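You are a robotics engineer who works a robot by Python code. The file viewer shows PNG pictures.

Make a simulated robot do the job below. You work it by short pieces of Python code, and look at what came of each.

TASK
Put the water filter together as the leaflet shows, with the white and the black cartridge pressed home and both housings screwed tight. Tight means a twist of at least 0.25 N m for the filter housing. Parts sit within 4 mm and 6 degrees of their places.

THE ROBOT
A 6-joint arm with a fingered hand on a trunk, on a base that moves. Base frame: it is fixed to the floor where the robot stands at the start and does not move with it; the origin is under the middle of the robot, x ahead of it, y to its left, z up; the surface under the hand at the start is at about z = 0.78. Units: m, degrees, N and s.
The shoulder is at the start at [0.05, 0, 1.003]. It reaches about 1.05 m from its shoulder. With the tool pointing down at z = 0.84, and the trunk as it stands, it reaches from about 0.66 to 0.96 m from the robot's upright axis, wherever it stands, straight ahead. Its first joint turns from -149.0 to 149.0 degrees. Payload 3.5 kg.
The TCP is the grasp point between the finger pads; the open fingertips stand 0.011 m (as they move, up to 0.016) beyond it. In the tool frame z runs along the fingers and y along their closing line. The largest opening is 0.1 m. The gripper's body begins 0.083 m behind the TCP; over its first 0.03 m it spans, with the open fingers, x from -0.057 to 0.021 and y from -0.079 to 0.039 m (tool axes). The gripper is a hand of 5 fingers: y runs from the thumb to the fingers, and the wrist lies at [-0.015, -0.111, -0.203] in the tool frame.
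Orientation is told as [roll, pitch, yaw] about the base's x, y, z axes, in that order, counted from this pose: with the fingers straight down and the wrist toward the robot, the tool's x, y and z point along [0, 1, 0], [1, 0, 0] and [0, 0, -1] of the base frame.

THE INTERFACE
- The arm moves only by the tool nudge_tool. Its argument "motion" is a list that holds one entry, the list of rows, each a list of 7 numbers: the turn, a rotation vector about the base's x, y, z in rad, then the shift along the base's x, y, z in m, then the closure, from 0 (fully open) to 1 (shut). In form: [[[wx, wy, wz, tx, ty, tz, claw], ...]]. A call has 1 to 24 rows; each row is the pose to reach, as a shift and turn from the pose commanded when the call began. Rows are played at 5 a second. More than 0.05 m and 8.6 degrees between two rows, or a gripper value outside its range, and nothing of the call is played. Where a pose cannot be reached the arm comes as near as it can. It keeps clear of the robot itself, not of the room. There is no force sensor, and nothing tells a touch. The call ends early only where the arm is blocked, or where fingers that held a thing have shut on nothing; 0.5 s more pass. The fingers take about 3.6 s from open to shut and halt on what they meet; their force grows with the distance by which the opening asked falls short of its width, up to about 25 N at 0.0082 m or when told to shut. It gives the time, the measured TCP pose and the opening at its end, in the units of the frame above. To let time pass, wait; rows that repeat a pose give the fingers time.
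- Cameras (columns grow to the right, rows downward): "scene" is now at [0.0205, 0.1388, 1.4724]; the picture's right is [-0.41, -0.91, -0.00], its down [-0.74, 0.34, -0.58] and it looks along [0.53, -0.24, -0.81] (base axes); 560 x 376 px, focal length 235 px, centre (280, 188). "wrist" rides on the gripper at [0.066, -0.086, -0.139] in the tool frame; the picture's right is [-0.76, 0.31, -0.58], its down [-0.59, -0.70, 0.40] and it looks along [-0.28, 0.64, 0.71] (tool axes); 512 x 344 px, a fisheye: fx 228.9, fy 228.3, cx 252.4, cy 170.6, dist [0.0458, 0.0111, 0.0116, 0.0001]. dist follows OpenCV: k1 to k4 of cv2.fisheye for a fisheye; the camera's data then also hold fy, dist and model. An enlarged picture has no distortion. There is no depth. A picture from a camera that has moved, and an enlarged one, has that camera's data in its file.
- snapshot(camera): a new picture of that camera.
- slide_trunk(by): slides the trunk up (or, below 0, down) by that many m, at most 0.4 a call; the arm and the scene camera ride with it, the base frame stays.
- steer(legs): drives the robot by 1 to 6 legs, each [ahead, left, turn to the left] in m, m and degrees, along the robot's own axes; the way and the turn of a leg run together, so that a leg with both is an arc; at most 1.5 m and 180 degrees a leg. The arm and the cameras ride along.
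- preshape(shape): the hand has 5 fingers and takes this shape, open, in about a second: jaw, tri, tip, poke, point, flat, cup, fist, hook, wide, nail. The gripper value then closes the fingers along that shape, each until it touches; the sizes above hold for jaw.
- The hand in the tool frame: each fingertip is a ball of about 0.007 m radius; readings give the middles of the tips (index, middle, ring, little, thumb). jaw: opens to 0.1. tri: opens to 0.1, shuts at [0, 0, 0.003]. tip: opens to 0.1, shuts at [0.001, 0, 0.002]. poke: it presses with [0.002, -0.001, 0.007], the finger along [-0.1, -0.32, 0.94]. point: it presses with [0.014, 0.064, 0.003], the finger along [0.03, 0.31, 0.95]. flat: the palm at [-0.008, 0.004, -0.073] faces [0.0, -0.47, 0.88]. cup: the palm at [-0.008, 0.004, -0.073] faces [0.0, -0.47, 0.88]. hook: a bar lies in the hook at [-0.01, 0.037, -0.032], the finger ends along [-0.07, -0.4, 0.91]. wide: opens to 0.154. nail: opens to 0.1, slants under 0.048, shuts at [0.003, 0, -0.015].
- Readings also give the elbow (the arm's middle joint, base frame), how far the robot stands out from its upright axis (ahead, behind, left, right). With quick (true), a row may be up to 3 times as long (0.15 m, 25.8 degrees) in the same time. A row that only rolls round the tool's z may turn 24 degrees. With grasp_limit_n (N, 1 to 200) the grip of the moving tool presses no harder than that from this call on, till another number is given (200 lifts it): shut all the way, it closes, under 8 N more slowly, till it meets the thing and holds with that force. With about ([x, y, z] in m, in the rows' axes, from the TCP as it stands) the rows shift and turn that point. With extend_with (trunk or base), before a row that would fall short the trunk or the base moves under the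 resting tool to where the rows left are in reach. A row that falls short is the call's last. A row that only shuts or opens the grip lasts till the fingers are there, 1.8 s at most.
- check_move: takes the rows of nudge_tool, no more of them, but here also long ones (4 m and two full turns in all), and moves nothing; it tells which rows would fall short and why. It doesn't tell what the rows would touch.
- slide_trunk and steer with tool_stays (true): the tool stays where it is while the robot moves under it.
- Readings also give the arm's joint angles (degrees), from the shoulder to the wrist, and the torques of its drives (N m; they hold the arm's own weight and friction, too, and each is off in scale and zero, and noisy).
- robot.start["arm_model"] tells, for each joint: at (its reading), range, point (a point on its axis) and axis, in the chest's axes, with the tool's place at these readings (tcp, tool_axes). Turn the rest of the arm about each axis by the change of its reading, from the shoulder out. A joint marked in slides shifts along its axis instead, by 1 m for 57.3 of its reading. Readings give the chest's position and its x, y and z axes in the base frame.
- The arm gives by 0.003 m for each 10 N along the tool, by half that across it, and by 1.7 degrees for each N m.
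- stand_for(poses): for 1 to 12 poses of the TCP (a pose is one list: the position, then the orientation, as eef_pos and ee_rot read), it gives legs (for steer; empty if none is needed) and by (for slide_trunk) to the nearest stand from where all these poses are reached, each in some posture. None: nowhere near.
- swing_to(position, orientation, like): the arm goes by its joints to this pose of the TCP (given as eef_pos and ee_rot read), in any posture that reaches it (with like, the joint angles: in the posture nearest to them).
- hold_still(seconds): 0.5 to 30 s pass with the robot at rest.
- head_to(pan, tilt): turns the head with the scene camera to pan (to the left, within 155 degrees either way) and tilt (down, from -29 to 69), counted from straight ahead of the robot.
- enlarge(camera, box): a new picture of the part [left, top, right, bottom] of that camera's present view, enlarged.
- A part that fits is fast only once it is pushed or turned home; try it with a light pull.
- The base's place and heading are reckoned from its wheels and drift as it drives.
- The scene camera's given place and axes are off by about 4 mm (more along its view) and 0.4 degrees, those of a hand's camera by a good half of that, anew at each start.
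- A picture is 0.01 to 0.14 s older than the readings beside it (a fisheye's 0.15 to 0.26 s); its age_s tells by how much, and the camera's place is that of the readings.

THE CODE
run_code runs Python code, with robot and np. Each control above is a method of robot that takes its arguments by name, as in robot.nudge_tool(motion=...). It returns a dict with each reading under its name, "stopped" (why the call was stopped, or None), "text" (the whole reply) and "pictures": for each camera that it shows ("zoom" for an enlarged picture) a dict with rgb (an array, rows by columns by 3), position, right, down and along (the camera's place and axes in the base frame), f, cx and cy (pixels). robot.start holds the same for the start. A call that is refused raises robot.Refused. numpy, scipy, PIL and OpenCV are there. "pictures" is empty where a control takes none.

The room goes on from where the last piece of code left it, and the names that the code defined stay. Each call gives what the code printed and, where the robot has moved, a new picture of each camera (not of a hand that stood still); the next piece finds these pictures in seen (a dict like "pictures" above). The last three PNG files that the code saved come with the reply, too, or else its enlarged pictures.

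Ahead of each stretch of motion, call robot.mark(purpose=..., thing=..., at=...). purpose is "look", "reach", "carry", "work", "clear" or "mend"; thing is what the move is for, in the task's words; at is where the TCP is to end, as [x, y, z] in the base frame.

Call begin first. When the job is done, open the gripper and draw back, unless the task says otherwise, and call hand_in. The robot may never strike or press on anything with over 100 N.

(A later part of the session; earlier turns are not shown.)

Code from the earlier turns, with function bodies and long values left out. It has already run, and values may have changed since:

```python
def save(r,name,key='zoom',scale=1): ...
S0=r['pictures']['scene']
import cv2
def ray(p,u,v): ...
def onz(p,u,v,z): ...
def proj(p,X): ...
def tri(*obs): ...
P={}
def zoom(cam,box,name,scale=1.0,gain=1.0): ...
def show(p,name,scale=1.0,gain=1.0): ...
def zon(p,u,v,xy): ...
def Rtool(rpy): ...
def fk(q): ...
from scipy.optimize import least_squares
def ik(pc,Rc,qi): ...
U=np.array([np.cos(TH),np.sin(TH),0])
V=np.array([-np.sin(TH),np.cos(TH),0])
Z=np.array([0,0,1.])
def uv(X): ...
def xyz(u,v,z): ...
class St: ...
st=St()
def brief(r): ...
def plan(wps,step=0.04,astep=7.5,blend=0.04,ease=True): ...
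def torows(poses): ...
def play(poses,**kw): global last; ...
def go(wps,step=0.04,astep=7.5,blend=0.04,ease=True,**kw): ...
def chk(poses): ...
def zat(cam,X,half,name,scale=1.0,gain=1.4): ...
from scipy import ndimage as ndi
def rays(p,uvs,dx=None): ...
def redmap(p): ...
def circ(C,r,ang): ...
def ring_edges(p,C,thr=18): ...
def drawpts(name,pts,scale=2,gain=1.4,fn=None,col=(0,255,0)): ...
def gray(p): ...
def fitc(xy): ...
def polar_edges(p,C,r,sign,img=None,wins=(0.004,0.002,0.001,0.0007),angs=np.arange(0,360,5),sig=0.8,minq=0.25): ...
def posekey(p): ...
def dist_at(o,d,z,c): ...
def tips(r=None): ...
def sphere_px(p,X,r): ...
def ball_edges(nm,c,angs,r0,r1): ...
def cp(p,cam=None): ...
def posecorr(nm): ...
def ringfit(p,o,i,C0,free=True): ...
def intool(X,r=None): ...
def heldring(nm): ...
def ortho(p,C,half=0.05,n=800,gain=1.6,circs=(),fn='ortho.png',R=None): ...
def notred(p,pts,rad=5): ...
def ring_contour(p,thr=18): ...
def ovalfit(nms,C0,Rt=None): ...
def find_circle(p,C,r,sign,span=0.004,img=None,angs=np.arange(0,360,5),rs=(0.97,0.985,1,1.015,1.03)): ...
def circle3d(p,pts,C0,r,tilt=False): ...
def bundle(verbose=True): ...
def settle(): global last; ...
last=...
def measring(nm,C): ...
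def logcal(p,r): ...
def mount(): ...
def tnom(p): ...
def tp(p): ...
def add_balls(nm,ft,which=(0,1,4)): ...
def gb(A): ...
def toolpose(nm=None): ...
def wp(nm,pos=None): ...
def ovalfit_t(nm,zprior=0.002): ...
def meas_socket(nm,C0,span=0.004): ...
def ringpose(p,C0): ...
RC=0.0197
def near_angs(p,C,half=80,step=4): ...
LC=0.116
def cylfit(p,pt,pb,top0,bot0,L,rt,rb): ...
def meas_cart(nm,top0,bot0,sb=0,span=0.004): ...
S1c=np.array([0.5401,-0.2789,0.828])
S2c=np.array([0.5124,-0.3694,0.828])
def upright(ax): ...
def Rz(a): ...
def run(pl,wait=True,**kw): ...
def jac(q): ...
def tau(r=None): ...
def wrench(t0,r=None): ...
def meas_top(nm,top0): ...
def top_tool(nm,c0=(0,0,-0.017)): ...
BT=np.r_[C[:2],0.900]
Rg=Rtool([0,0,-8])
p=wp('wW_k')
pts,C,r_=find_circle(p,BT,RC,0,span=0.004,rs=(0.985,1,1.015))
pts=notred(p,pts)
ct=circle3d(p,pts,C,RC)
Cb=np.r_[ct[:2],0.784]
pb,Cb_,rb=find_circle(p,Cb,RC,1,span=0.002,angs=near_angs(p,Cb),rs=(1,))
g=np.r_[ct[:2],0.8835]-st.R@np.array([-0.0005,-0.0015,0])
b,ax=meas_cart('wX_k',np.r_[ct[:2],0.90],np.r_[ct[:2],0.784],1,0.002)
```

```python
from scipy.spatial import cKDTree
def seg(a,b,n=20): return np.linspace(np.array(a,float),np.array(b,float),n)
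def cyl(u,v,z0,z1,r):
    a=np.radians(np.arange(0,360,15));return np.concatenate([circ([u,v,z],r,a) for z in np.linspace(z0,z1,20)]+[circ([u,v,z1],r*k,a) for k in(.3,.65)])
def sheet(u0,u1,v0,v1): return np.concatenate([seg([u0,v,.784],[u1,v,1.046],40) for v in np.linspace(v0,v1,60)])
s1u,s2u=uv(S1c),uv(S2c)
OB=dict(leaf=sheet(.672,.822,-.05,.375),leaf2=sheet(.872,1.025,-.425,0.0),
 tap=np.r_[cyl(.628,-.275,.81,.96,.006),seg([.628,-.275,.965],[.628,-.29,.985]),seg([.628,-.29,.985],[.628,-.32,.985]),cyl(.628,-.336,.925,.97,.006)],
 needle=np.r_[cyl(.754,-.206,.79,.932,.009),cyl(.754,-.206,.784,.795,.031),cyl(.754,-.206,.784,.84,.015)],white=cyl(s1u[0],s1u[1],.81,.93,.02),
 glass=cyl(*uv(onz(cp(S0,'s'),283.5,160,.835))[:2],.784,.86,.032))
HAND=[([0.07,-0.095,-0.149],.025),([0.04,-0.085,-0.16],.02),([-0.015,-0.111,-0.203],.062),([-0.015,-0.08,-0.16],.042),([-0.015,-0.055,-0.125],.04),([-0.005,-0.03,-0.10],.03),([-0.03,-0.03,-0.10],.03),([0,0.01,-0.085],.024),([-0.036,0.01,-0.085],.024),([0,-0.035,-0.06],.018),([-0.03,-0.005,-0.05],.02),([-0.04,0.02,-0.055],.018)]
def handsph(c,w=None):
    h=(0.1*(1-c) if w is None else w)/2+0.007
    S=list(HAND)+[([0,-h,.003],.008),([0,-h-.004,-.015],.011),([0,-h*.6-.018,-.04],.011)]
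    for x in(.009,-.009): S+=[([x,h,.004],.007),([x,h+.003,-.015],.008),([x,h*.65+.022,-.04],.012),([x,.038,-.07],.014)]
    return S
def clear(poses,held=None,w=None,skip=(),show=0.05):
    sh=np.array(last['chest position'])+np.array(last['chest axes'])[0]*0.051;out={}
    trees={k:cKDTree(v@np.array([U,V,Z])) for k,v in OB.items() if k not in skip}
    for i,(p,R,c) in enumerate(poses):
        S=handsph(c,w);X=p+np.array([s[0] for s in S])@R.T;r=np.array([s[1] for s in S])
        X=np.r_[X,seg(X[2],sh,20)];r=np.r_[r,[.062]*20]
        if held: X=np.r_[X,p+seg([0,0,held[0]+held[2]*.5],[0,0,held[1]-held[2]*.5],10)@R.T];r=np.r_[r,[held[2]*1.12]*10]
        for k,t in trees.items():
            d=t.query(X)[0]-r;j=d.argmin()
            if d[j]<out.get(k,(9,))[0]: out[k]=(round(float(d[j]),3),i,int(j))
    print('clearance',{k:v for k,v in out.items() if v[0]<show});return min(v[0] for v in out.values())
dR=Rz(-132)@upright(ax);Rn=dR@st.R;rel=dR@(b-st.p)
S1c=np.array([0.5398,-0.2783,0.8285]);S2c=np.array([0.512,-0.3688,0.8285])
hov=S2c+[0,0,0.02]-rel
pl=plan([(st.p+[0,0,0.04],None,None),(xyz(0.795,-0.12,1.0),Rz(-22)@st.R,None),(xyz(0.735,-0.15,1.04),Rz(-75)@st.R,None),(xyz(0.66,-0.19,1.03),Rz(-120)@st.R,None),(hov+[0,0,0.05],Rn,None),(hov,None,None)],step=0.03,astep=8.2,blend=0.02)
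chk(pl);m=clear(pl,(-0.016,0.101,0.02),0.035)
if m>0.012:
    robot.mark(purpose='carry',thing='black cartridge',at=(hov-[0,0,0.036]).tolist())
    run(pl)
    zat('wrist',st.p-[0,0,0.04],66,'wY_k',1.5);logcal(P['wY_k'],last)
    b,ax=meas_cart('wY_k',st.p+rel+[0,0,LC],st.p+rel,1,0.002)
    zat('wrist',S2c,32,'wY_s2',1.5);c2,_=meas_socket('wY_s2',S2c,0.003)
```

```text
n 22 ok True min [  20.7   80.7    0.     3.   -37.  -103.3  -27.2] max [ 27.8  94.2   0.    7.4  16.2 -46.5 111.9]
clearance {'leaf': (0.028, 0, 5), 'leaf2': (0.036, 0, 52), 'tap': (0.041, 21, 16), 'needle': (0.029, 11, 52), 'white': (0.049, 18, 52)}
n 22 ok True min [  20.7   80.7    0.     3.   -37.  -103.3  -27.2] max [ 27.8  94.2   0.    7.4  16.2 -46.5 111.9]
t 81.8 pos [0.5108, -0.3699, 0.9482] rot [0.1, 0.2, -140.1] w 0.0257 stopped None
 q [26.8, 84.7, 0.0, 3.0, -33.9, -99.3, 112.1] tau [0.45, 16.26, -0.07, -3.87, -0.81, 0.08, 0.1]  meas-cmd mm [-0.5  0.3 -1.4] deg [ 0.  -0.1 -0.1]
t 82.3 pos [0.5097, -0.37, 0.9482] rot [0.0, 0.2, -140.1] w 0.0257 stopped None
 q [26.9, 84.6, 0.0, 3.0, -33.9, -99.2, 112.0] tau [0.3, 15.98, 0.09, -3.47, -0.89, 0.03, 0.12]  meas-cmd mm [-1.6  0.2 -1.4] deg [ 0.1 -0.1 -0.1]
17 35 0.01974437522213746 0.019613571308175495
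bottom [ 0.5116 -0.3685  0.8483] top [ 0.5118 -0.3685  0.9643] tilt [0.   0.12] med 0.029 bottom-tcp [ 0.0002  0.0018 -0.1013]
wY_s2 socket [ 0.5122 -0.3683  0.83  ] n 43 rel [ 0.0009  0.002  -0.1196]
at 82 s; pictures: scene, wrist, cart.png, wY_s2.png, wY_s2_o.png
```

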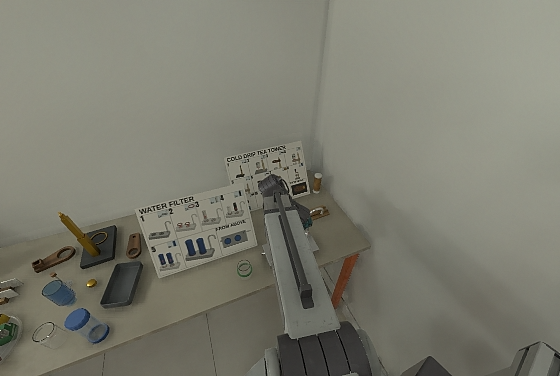

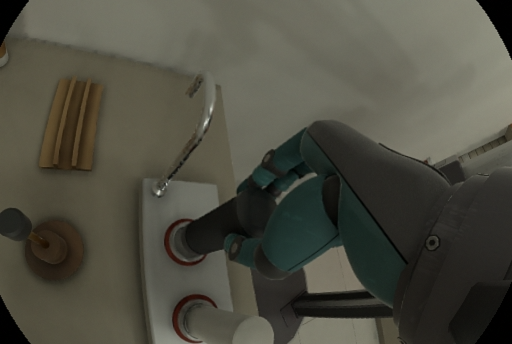

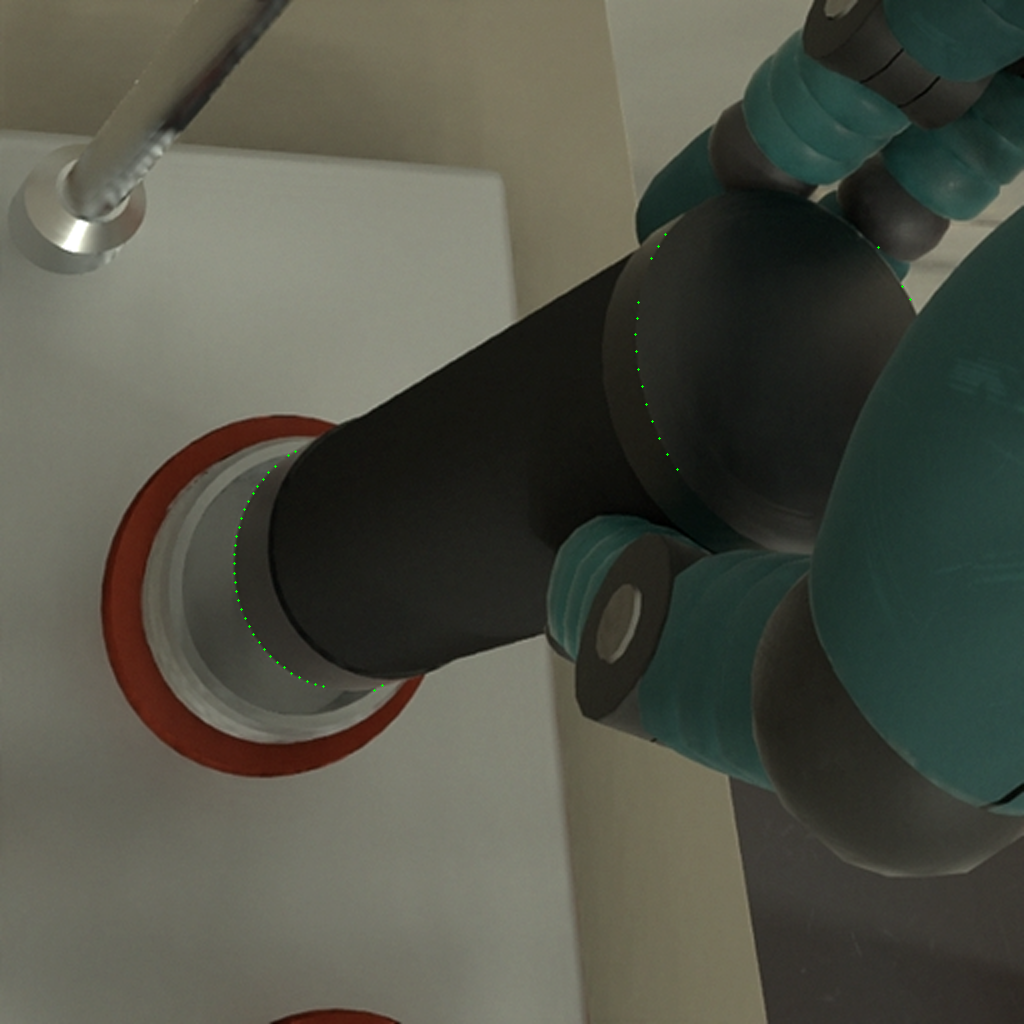

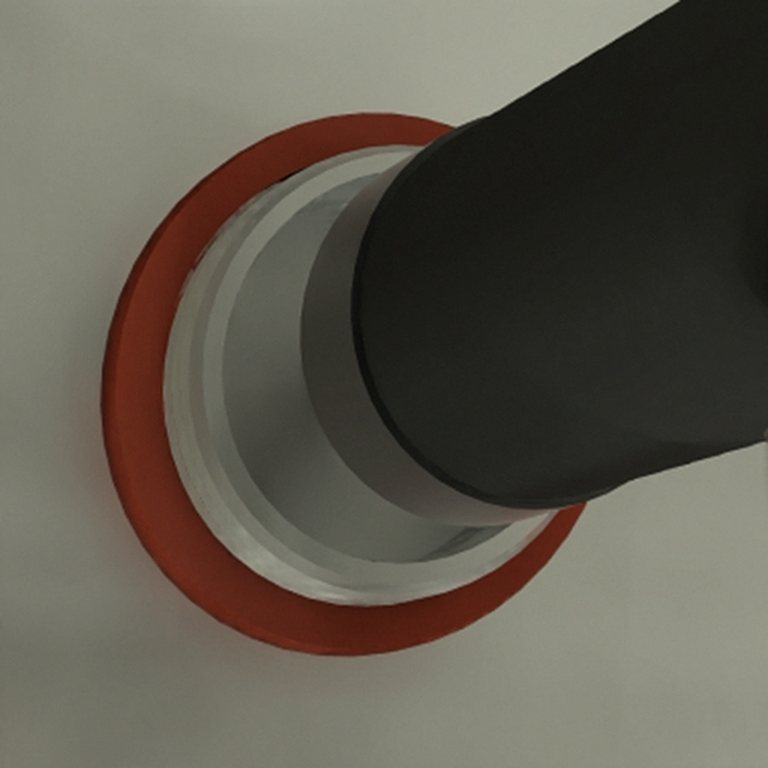

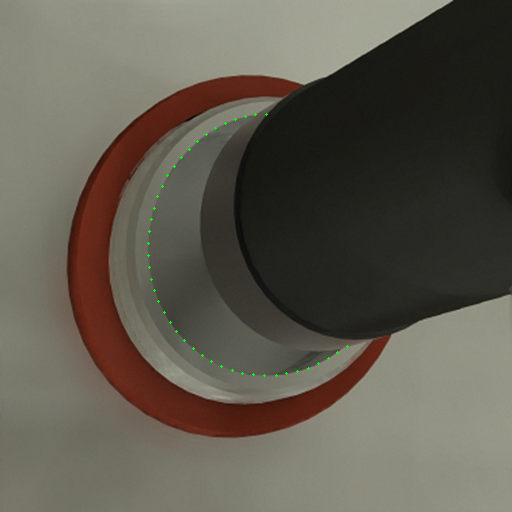

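```python
t0=tau();rel=b-st.p;home=c2-[0,0,0.0165]-rel
robot.mark(purpose='work',thing='black cartridge',at=home.tolist())
play([(home+[0,0,h],st.R,1.0) for h in(0.028,0.021,0.016,0.012,0.008,0.004,0.0,-0.004,-0.008,-0.0105,-0.012)]);settle();wrench(t0)
zat('wrist',st.p-[0,0,0.04],66,'wZ_k',1.5);print(top_tool('wY_k',(-0.001,-0.001,-0.015)));print(top_tool('wZ_k',(-0.002,-0.001,-0.015)))
zat('wrist',S2c,32,'wZ_s2',1.5);meas_socket('wZ_s2',S2c-[0,0,0.011],0.003);
```

```text
t 84.8 pos [0.5116, -0.3687, 0.9134] rot [0.3, 0.1, -140.1] w 0.0272 stopped None
 q [26.7, 80.8, 0.0, 3.3, -33.9, -96.1, 114.4] tau [0.53, 0.11, -0.09, -0.31, 2.7, 1.09, -0.13]  meas-cmd mm [-0.4  1.3 10.6] deg [-0.2 -0.2 -0.1]
t 85.3 pos [0.5117, -0.3687, 0.9134] rot [0.3, 0.1, -140.1] w 0.0272 stopped None
 q [26.7, 80.8, 0.0, 3.3, -33.9, -96.1, 114.4] tau [0.44, 0.65, 0.24, -0.47, 2.67, 1.06, -0.15]  meas-cmd mm [-0.3  1.3 10.6] deg [-0.2 -0.2 -0.1]
 on hand F [ 1.7 -0.8 30.3] M [-0.11  0.49 -0.11]
(array([-0.0007, -0.0021, -0.0154]), array([-0.0008, -0.0016, -0.015 ]), np.float64(0.01978774821644076))
(array([-0.001 , -0.0009, -0.0163]), array([-0.0017,  0.    , -0.015 ]), np.float64(0.01993457391019678))
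wZ_s2 socket [ 0.5119 -0.3685  0.8171] n 43 rel [-0.0001  0.0015 -0.0857]
at 85 s; pictures: scene, wrist, wZ_k.png, wZ_s2.png, wZ_s2_o.png
```

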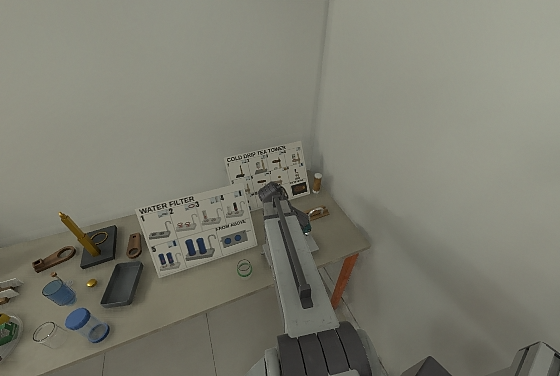

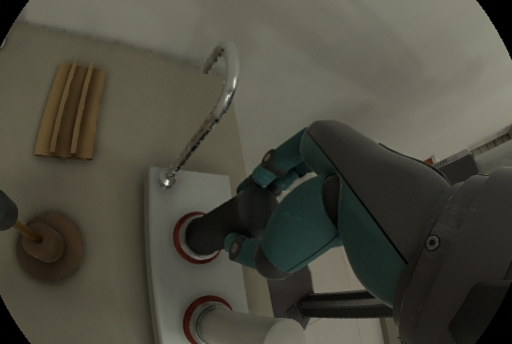

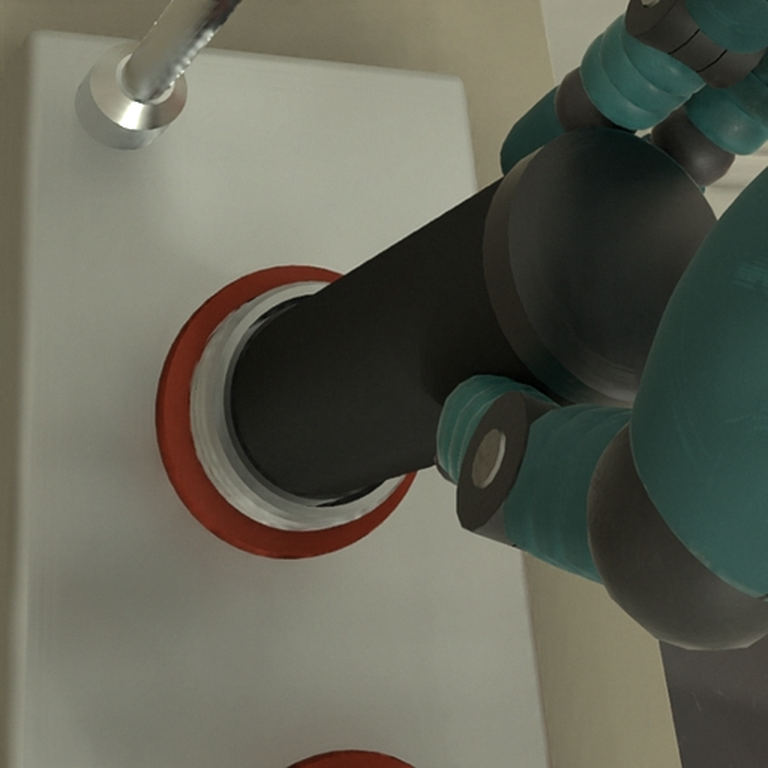

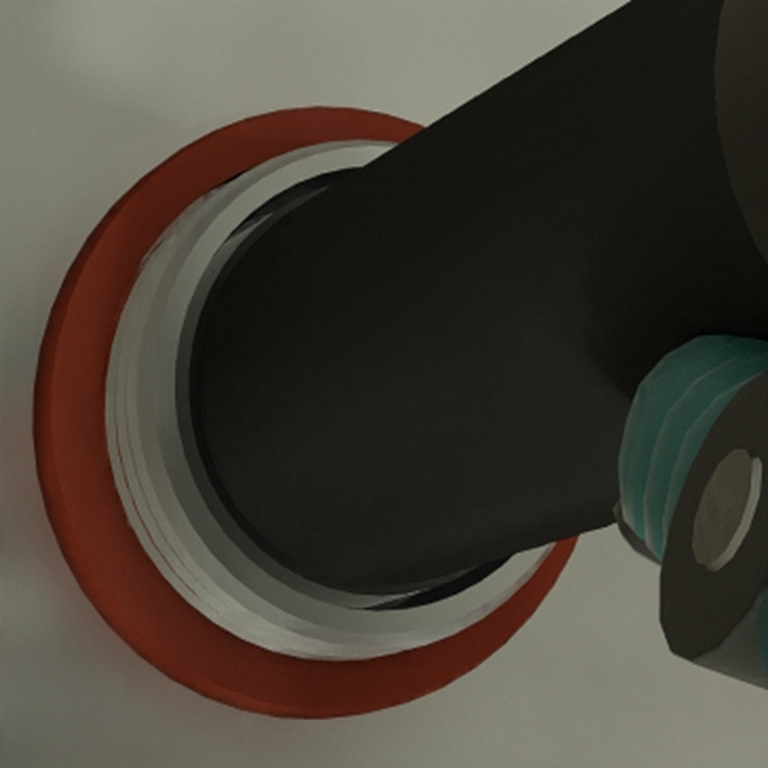

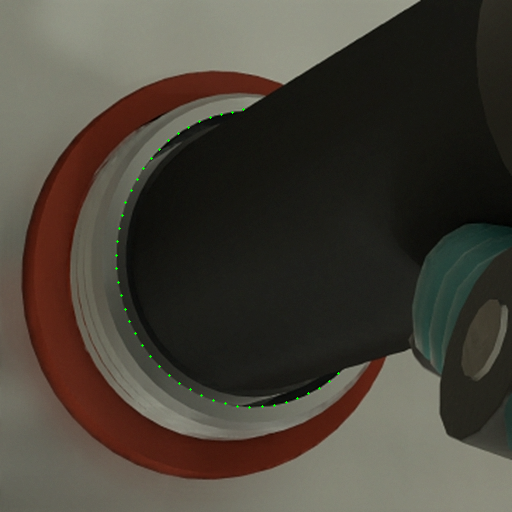

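```python
play([(np.r_[home[:2],z],st.R,1.0) for z in(0.909,0.915,0.919)]);settle();wrench(t0)
zat('wrist',st.p-[0,0,0.04],66,'wa_k',1.5);print(top_tool('wa_k',(-0.002,-0.001,-0.015)))
zat('wrist',S2c,32,'wa_s2',1.5);meas_socket('wa_s2',S2c+[0,0,0.003],0.003)
zat('scene',[0.677,0.395,0.85],36,'s_h1b',2);
```

```text
t 86.4 pos [0.5123, -0.37, 0.9157] rot [0.0, 0.1, -139.9] w 0.0259 stopped None
 q [26.7, 81.3, 0.0, 3.2, -33.7, -96.5, 114.0] tau [0.15, 20.2, -0.09, -5.97, -1.73, -0.16, 0.29]  meas-cmd mm [ 0.3  0.  -3.3] deg [0.  0.  0.1]
t 86.9 pos [0.5123, -0.3701, 0.9157] rot [0.0, 0.0, -139.9] w 0.0259 stopped None
 q [26.7, 81.3, 0.0, 3.2, -33.7, -96.5, 114.0] tau [0.36, 20.67, -0.26, -6.27, -1.71, -0.15, 0.25]  meas-cmd mm [ 0.3 -0.1 -3.3] deg [-0.   0.1  0.1]
 on hand F [ 1.3 -0.6 -9.3] M [ 0.03  0.47 -0.14]
(array([-0.0006, -0.0019, -0.0153]), array([-0.0006, -0.0016, -0.015 ]), np.float64(0.01970522319680675))
wa_s2 socket [ 0.5113 -0.3688  0.8313] n 43 rel [-0.0007  0.0012 -0.0877]
at 87 s; pictures: scene, wrist, wa_s2.png, wa_s2_o.png, s_h1b.png
```

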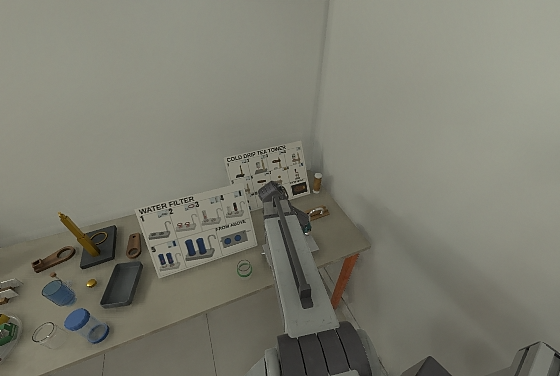

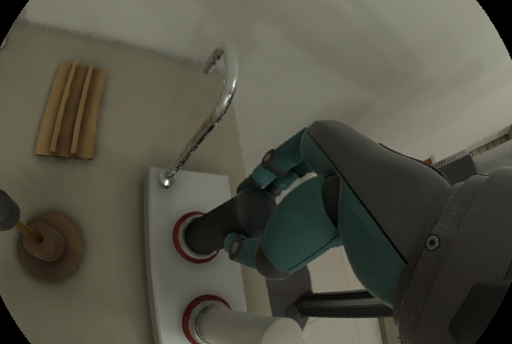

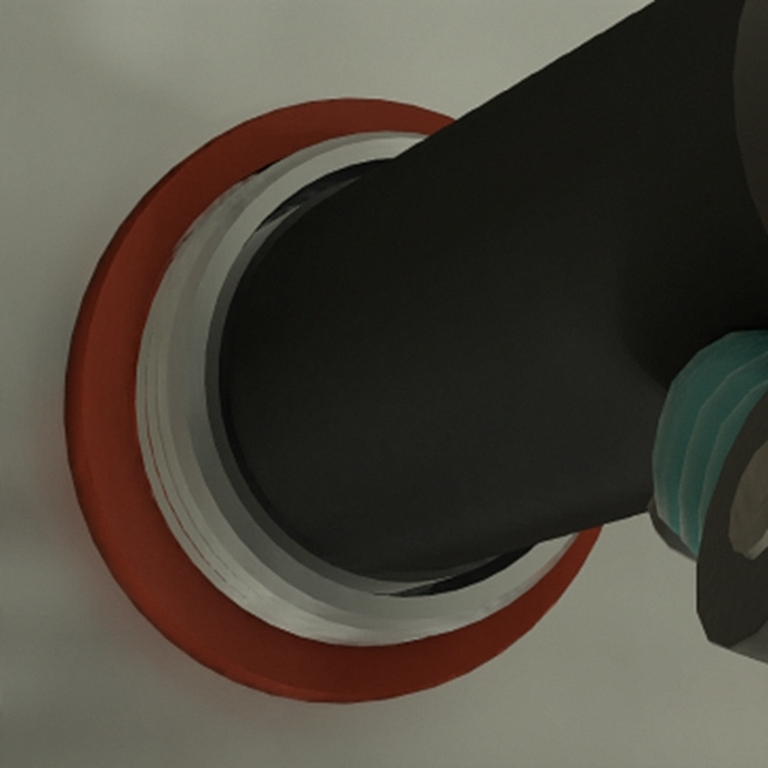

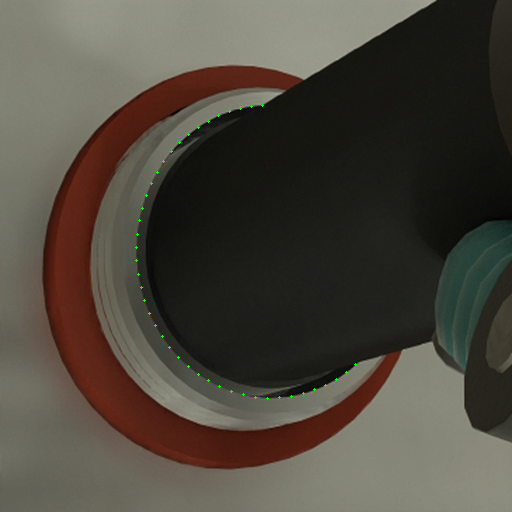

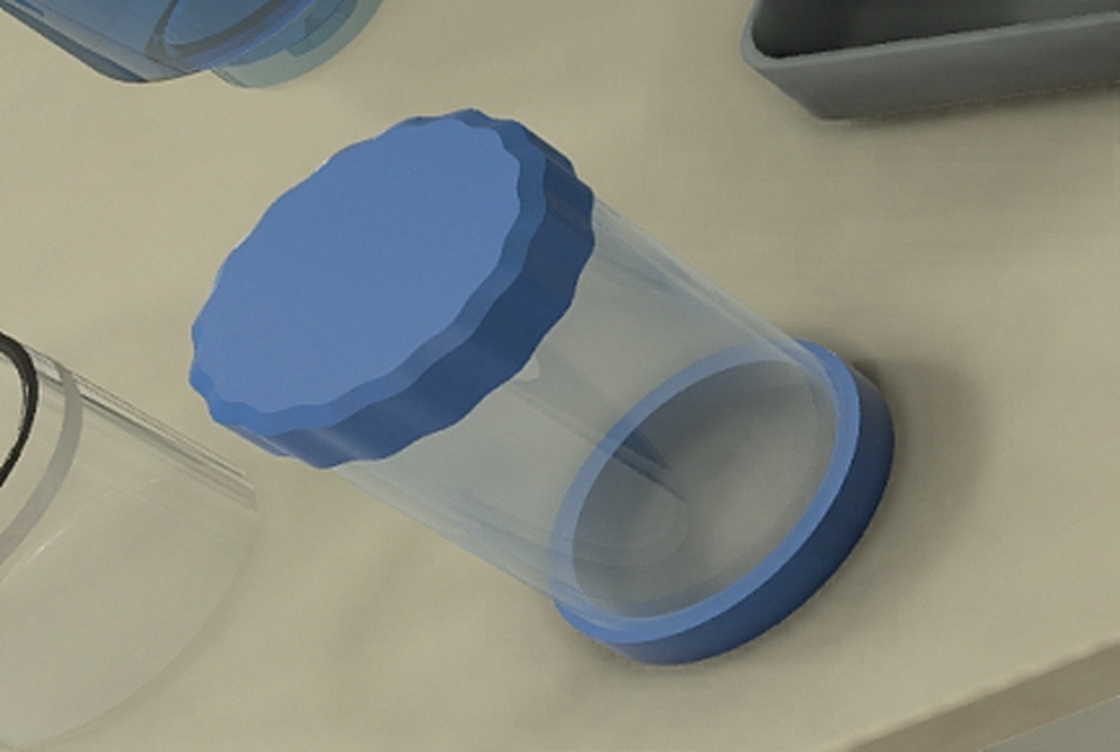

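```python
print('A top',uv(tri((cp('s_h1'),368/2,215/2),(cp('s_h1b'),357/2,264/2))[0]))
for nm in('s_h1','s_h1b'):
    c=onz(cp(nm),*{'s_h1':(705/2,495/2),'s_h1b':(705/2,489/2)}[nm],0.798);print(uv(c),uv(zon(cp(nm),*{'s_h1':(368/2,215/2),'s_h1b':(357/2,264/2)}[nm],c[:2])))
zoom('scene',[20,205,170,355],'s_left',2,1.4);
```

```text
A top [0.5347 0.5652 0.9172]
[0.5272 0.5576 0.798 ] [0.5266 0.5584 0.9257]
[0.5283 0.5583 0.798 ] [0.528  0.5587 0.928 ]
at 87 s; pictures: s_left.png
```

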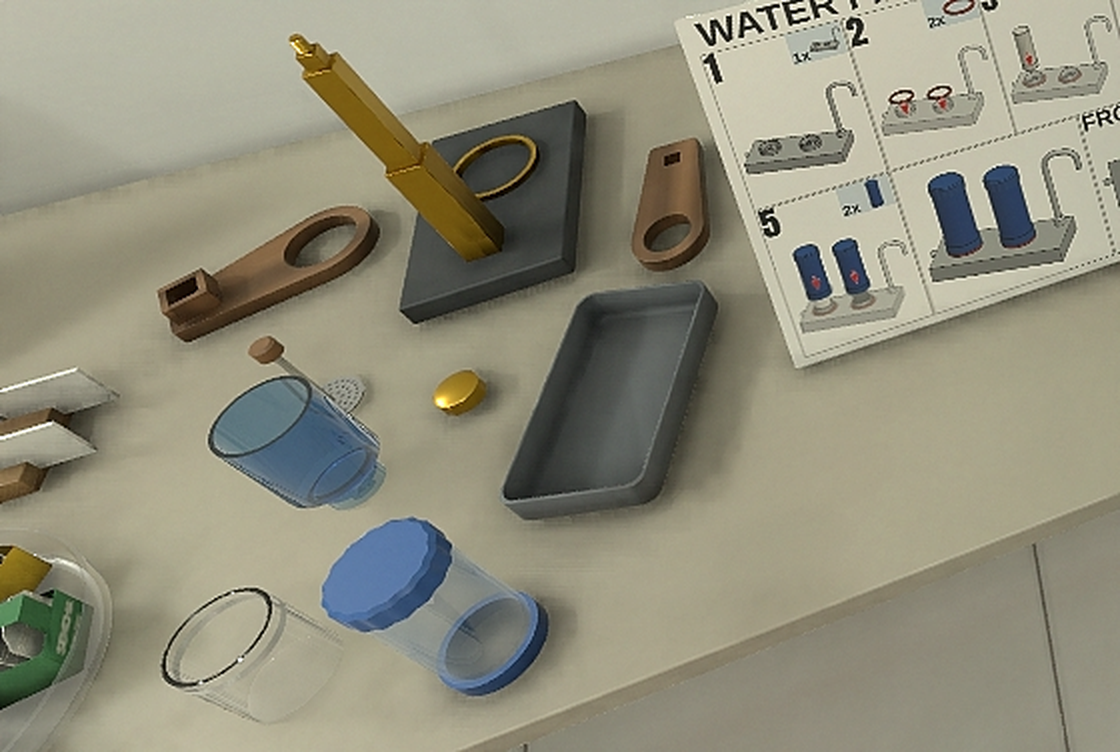

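```python
p=cp('s_left')
for k,(f_,zf,t_,r_) in dict(post=((482,246),.803,(297,38),.016),resv=((352,482),.784,(260,417),.035),jar=((290,672),.784,(217,637),.033)).items():
    c=onz(p,f_[0]/2,f_[1]/2,zf);t=zon(p,t_[0]/2,t_[1]/2,c[:2]);print(k,uv(c),uv(t));OB[k]=cyl(*uv(c)[:2],.784,t[2]+.005,r_)
lb=onz(p,799/2,367/2,.784);print('leaf BL',uv(lb),'TL',uv(onz(p,674/2,20/2,1.045)))
OB['black']=cyl(s2u[0],s2u[1],.81,.932,.02)
HA=xyz(0.5285,0.559,0.925)
cb=np.r_[last['robot x, y, heading'][:2],0];cb=np.r_[last['chest position'][:2],0];db=xyz(0.10,0.30,0)-cb;print(db)
robot.mark(purpose='clear',thing='black cartridge',at=[0.52,-0.36,1.0])
n0=np.r_[home[:2],0.9155]
pl=[(n0,st.R,1.0),(n0,st.R,0.42)];play(pl)
pl=plan([(n0+[0,0,0.05],None,0.36),(n0+[0.005,0.015,0.085],None,0.25)]);clear(pl,skip=('black',));run(pl,wait=False)
robot.mark(purpose='reach',thing='filter housing',at=(HA-[0,0,0.012]).tolist())
last=robot.steer(legs=[[float(db[0]),float(db[1]),0]]);print(last['text'])
```

```text
post [0.8703 0.6134 0.803 ] [0.8718 0.6111 1.064 ]
resv [0.6921 0.6786 0.784 ] [0.6916 0.6791 0.8902]
jar [0.5614 0.6853 0.784 ] [0.5607 0.6859 0.856 ]
leaf BL [0.6684 0.3668 0.784 ] TL [0.8173 0.371  1.045 ]
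[0.1179 0.309  0.    ]
t 88.7 pos [0.513, -0.3705, 0.9155] rot [0.1, 0.1, -139.9] w 0.0594 stopped None
 q [26.7, 81.1, 0.0, 3.3, -33.6, -96.4, 114.1] tau [0.78, 15.49, -0.47, -4.98, -0.79, 0.09, 0.11]  meas-cmd mm [ 1.  -0.5  0. ] deg [-0.1 -0.1  0.1]
clearance {'tap': (0.038, 0, 17), 'white': (0.037, 0, 13)}
n 5 ok True min [  25.1   83.     0.     2.8  -34.3 -105.   110.2] max [ 26.8  90.3   0.    3.1 -33.8 -98.  113. ]
t 90.0 pos [0.5163, -0.3537, 1.0004] rot [0.1, 0.1, -139.9] w 0.0744 stopped None
 q [25.0, 90.2, 0.0, 2.7, -34.2, -104.9, 110.4] tau [1.09, 14.88, 0.17, -0.47, -0.82, 0.15, 0.12]  meas-cmd mm [-0.7  1.3 -0.1] deg [-0.1 -0.1  0.1]
clock: 92.3
eef_pos: [0.6344, -0.0479, 1.0001]
ee_rot: [0.1, 0.2, -140.2]
gripper_width: 0.0741
shape: tri
fingertips: [[0.009, 0.0443, 0.003], [-0.0079, 0.0442, 0.0038], [-0.0229, -0.0167, -0.0414], [-0.033, -0.0159, -0.0489], [-0.0001, -0.0447, 0.0033]]
joint angles: [25.1, 90.2, 0.0, 2.8, -34.2, -104.9, 110.3]
joint torques: [0.68, 15.85, -0.04, -0.83, -0.76, 0.13, 0.19]
elbow: [0.6197, 0.0779, 1.2034]
trunk travel left (down, up): [-0.696, 0.014]
robot x, y, heading: [0.1826, 0.258, 0.1]
stands out: [0.591, 0.334, 0.31, 0.353]
chest position: [0.1823, 0.2587, 1.2003]
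chest axes: [[1.0, -0.0017, 0.0011], [0.0017, 1.0, 0.0006], [-0.0011, -0.0006, 1.0]]
head pan, tilt: [-37.9, 42.0]
at 92 s; pictures: scene, wrist
```

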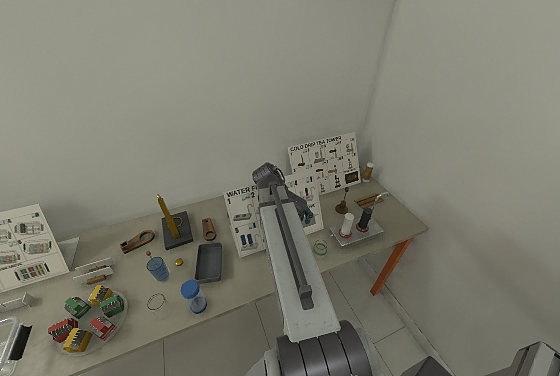

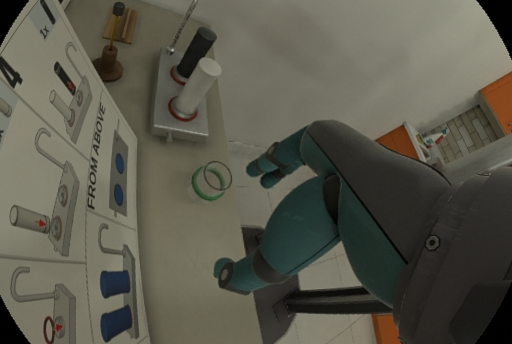

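```python
st.p=np.array(last['eef_pos'])+[0.0003,-0.0005,0];st.R=Rtool([0.1,0.15,-140.05])
zat('scene',HA-[0,0,0.06],30,'s_A',2)
zat('scene',[0.525,-0.32,0.87],32,'s_cart',2)
p=cp('s_cart')
for n,c_,sg in(('white',S1c,-1),('black',S2c,0)):
    print(n,find_circle(p,np.r_[c_[:2],0.931],RC,sg,span=0.008,rs=(1,))[1:])
for y in range(-80,-135,-10): print(y,ik(HA-[0,0,0.012]-np.array(last['chest position']),Rtool([0,0,y]),np.array([-20,85,0,2,-34,-104,110])).round(1))
```

```text
white (array([ 0.5429, -0.2773,  0.931 ]), np.float64(0.01990317171149441))
black (array([ 0.5154, -0.3691,  0.931 ]), np.float64(0.019779566012179235))
-80 [-30.4  79.7   0.   -0.6 -34.4 -93.6 112.5]
-90 [-29.7  80.1   0.    0.4 -32.  -98.9 120. ]
-100 [ -28.7   80.4    0.     1.4  -28.9 -103.7  127.6]
-110 [ -27.4   80.7    0.     2.3  -25.4 -107.9  135.4]
-120 [ -25.9   81.     0.     3.1  -21.3 -111.4  143.5]
-130 [ -24.2   81.2    0.     3.8  -16.7 -114.3  151.9]
at 92 s; pictures: s_A.png, s_cart.png
```

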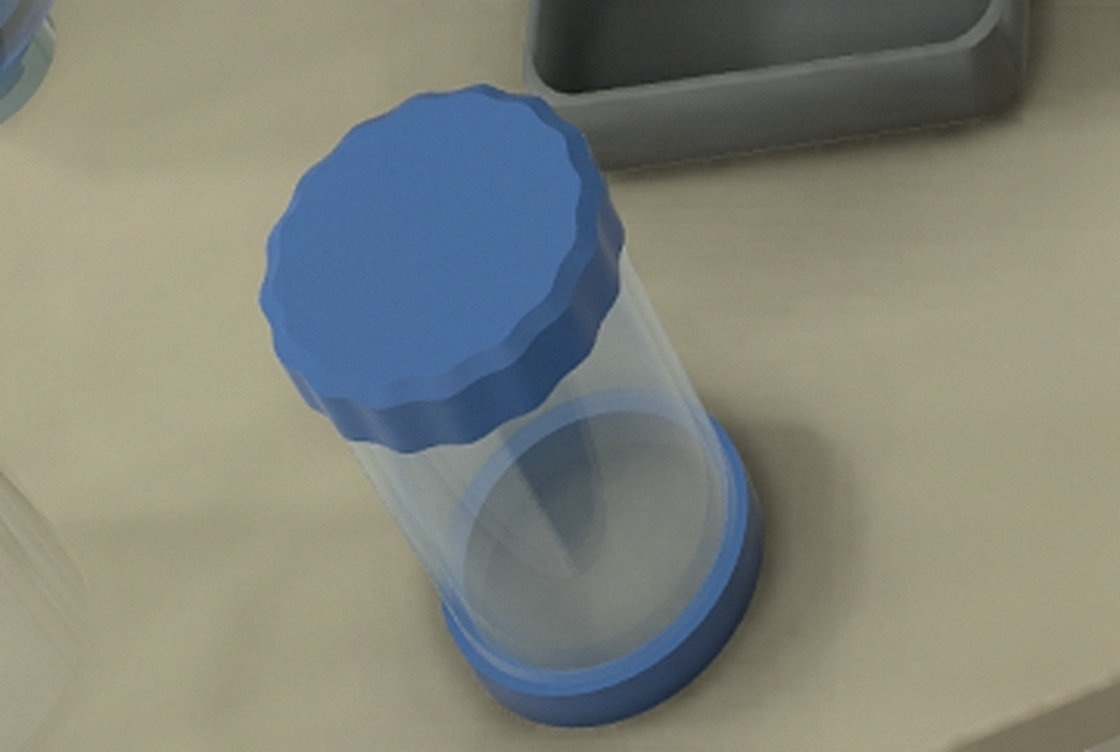

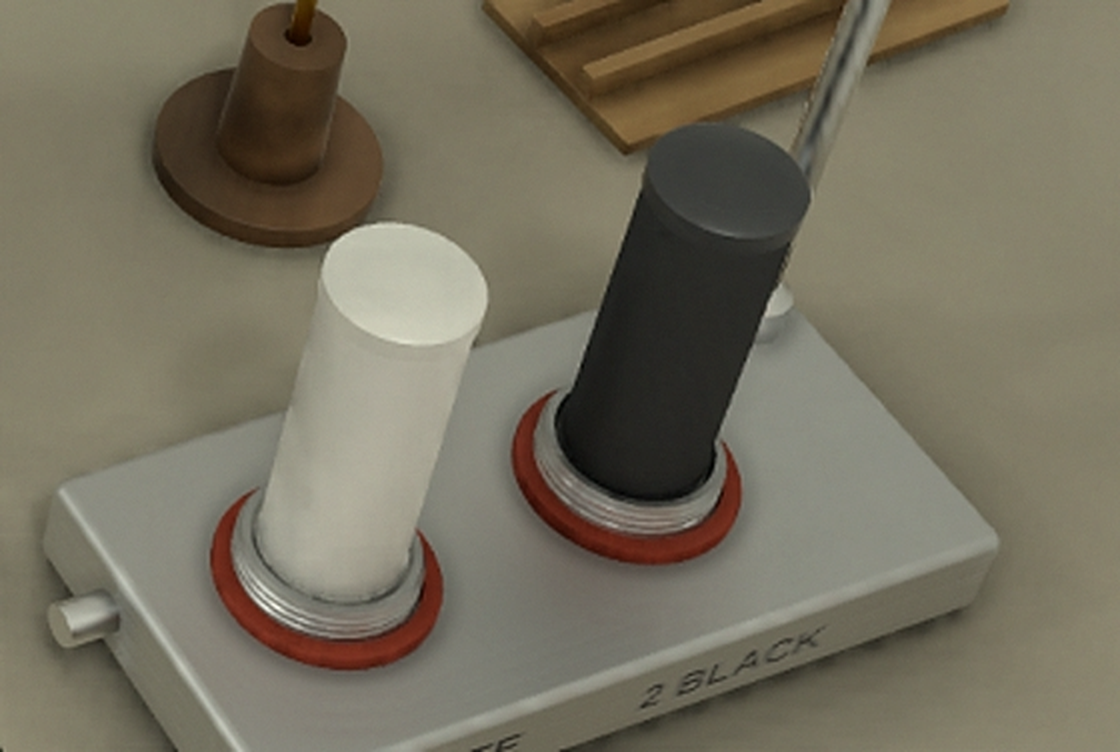

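```python
p=cp('s_A');c=onz(p,594/2,541/2,0.798);t=zon(p,425/2,237/2,c[:2]);print(c,t,uv(t))
HA=np.r_[c[:2],t[2]]
Rg=Rtool([0,0,-105])
pl=plan([(xyz(0.62,0.33,1.0),[0,0,-122],0.22),(xyz(0.57,0.48,0.99),[0,0,-110],0.2),(HA+[0,0,0.05],Rg,None),(HA+[0,0,0.028],Rg,None)],step=0.04,blend=0.02)
assert clear(pl)>0.02
run(pl)
zat('wrist',HA-[0,0,0.04],62,'wb_A',2);logcal(P['wb_A'],last)
```

```text
[0.6662 0.3858 0.798 ] [0.6662 0.3863 0.9273] [0.529  0.5596 0.9273]
clearance {}
n 13 ok True min [ -28.1   85.2    0.     0.7  -34.2 -111.7  110.6] max [  22.7   90.3    0.     2.3  -27.9 -105.   129.1]
t 95.9 pos [0.6664, 0.387, 0.9553] rot [-0.1, 0.0, -105.2] w 0.0788 stopped None
 q [-27.9, 85.1, 0.0, 1.7, -27.8, -109.9, 129.2] tau [1.2, 14.27, -0.19, -3.62, -0.67, -0.07, 0.12]  meas-cmd mm [0.2 1.2 0. ] deg [ 0.   0.1 -0.2]
t 96.4 pos [0.6664, 0.387, 0.9553] rot [-0.1, 0.0, -105.2] w 0.0788 stopped None
 q [-27.9, 85.1, 0.0, 1.7, -27.8, -109.9, 129.2] tau [0.71, 14.86, 0.02, -2.93, -0.67, -0.1, 0.14]  meas-cmd mm [0.2 1.2 0. ] deg [ 0.   0.1 -0.2]
at 96 s; pictures: scene, wrist, wb_A.png
```

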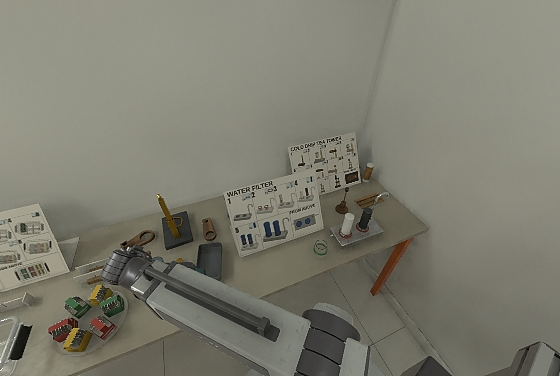

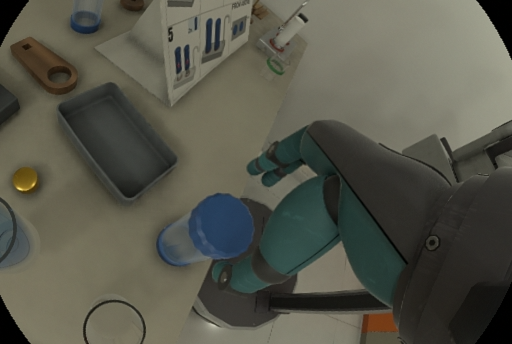

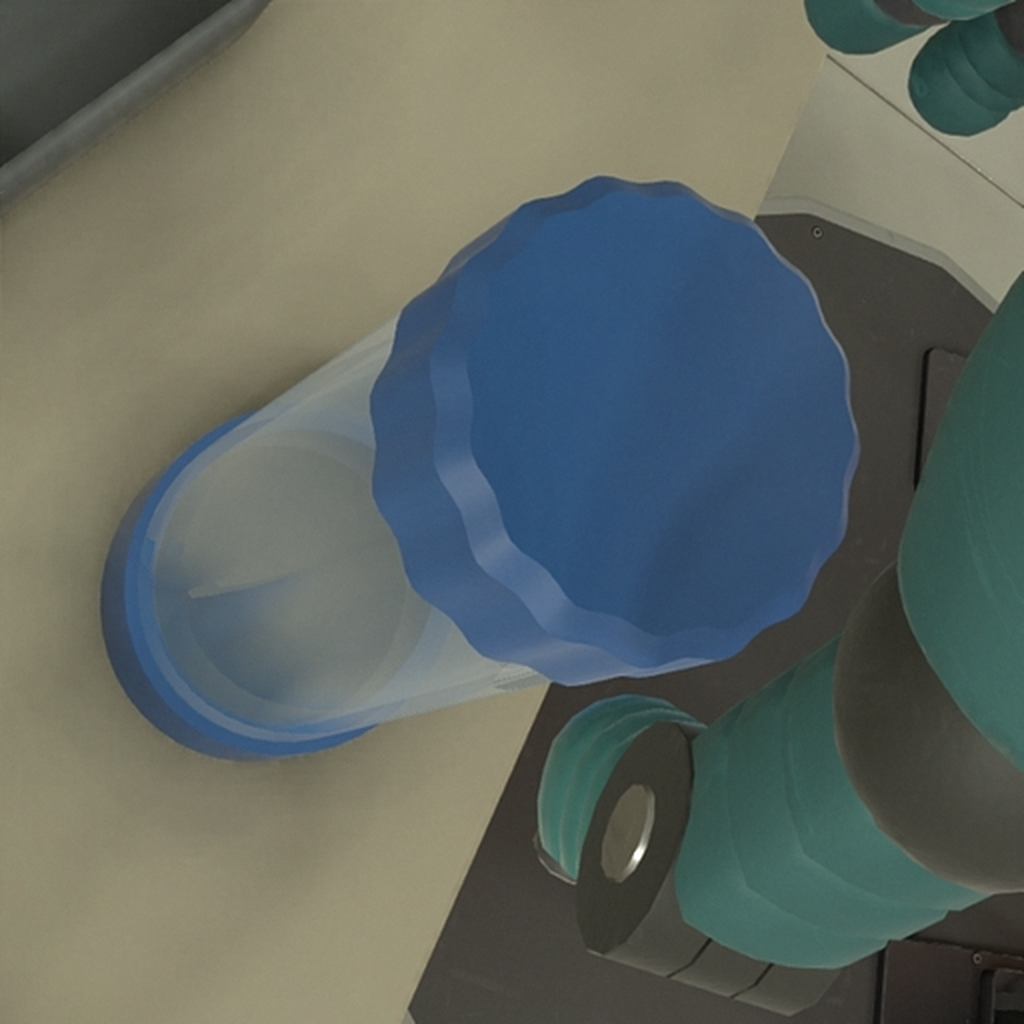

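```python
def bluemap(p):
    a=np.asarray(p['rgb']).astype(float);return 200*(a[...,2]-a[...,0])/(a[...,2]+a[...,0]+10)
def cap_contour(p,C,thr=38):
    m=ndi.gaussian_filter(bluemap(p),0.7);big=cv2.resize(m,None,fx=3,fy=3,interpolation=cv2.INTER_LINEAR)>thr
    a=cv2.resize(np.asarray(p['rgb']).astype(np.float32),None,fx=3,fy=3);teal=(a[...,1]>a[...,2]*0.9)&(a[...,1]>a[...,0]*1.25)
    big&=~teal;big=cv2.morphologyEx(big.astype(np.uint8),cv2.MORPH_OPEN,cv2.getStructuringElement(cv2.MORPH_ELLIPSE,(45,45)))
    lab,n=ndi.label(big);u,v=(proj(p,C)[0]*3).astype(int);cs,_=cv2.findContours((lab==lab[v,u]).astype(np.uint8),cv2.RETR_EXTERNAL,cv2.CHAIN_APPROX_NONE)
    c=max(cs,key=len)[::20,0];bad=cv2.dilate(cv2.erode(teal.astype(np.uint8),np.ones((9,9))),np.ones((31,31)))>0;c=c[~bad[c[:,1],c[:,0]]]
    c=c[(c.min(1)>6)&(c[:,0]<big.shape[1]-7)&(c[:,1]<big.shape[0]-7)]
    return (c+0.5)/3-0.5
def capres(o,d,D):
    zs=np.r_[np.linspace(D[2],D[3],8),D[3]+0.004];rs=np.r_[[D[1]]*8,D[1]-0.003]
    return np.min([dist_at(o,d,z,[0,0])-r for z,r in zip(zs,rs)],0)
views=[]
for p in(wp('wb_A'),cp('s_A'),cp('s_h1b'),cp('s_h1')):
    Cb=np.r_[HA[:2],0.784];pb,C,r_=find_circle(p,Cb,0.0295,-1,span=0.003,img=bluemap(p),angs=near_angs(p,Cb),rs=(1,));pc=cap_contour(p,HA);views.append((p,pb,pc));print(C,r_,len(pc))
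drawpts('wb_A',np.r_[views[0][1],views[0][2]],2)
def f(x):
    D=x[:4];res=[]
    for i,(p,pb,pc) in enumerate(views):
        c=np.r_[x[4+2*i:6+2*i],0.784];o,d=rays(p,pb);res.append((dist_at(o-c,d,0,[0,0])-D[0])*3);o,d=rays(p,pc);res.append(capres(o-c,d,D))
    return np.concatenate(res)*1000
s=least_squares(f,np.r_[0.0295,0.03,0.122,0.139,np.tile(HA[:2],4)],loss='soft_l1',f_scale=.6,x_scale=.001);print(s.x,np.median(abs(s.fun)));HD=s.x[:4].copy();cA=np.r_[s.x[4:6],0.784]
zoom('wrist',[55,0,125,45],'wb_B',1.5,1.4)
zoom('wrist',[60,0,230,110],'wb_B2',1.5,1.4);
```

```text
[0.6676 0.3869 0.784 ] 0.028914450170792836 107
[0.6661 0.3855 0.784 ] 0.029234733041362187 76
[0.6649 0.3846 0.784 ] 0.02914247818927728 78
[0.6633 0.3839 0.784 ] 0.028986670061001796 67
[0.0291 0.0282 0.1233 0.1413 0.6675 0.3868 0.6659 0.3855 0.6648 0.3846 0.6634 0.384 ] 0.25580868621583386
at 96 s; pictures: wb_A_o.png, wb_B.png, wb_B2.png
```

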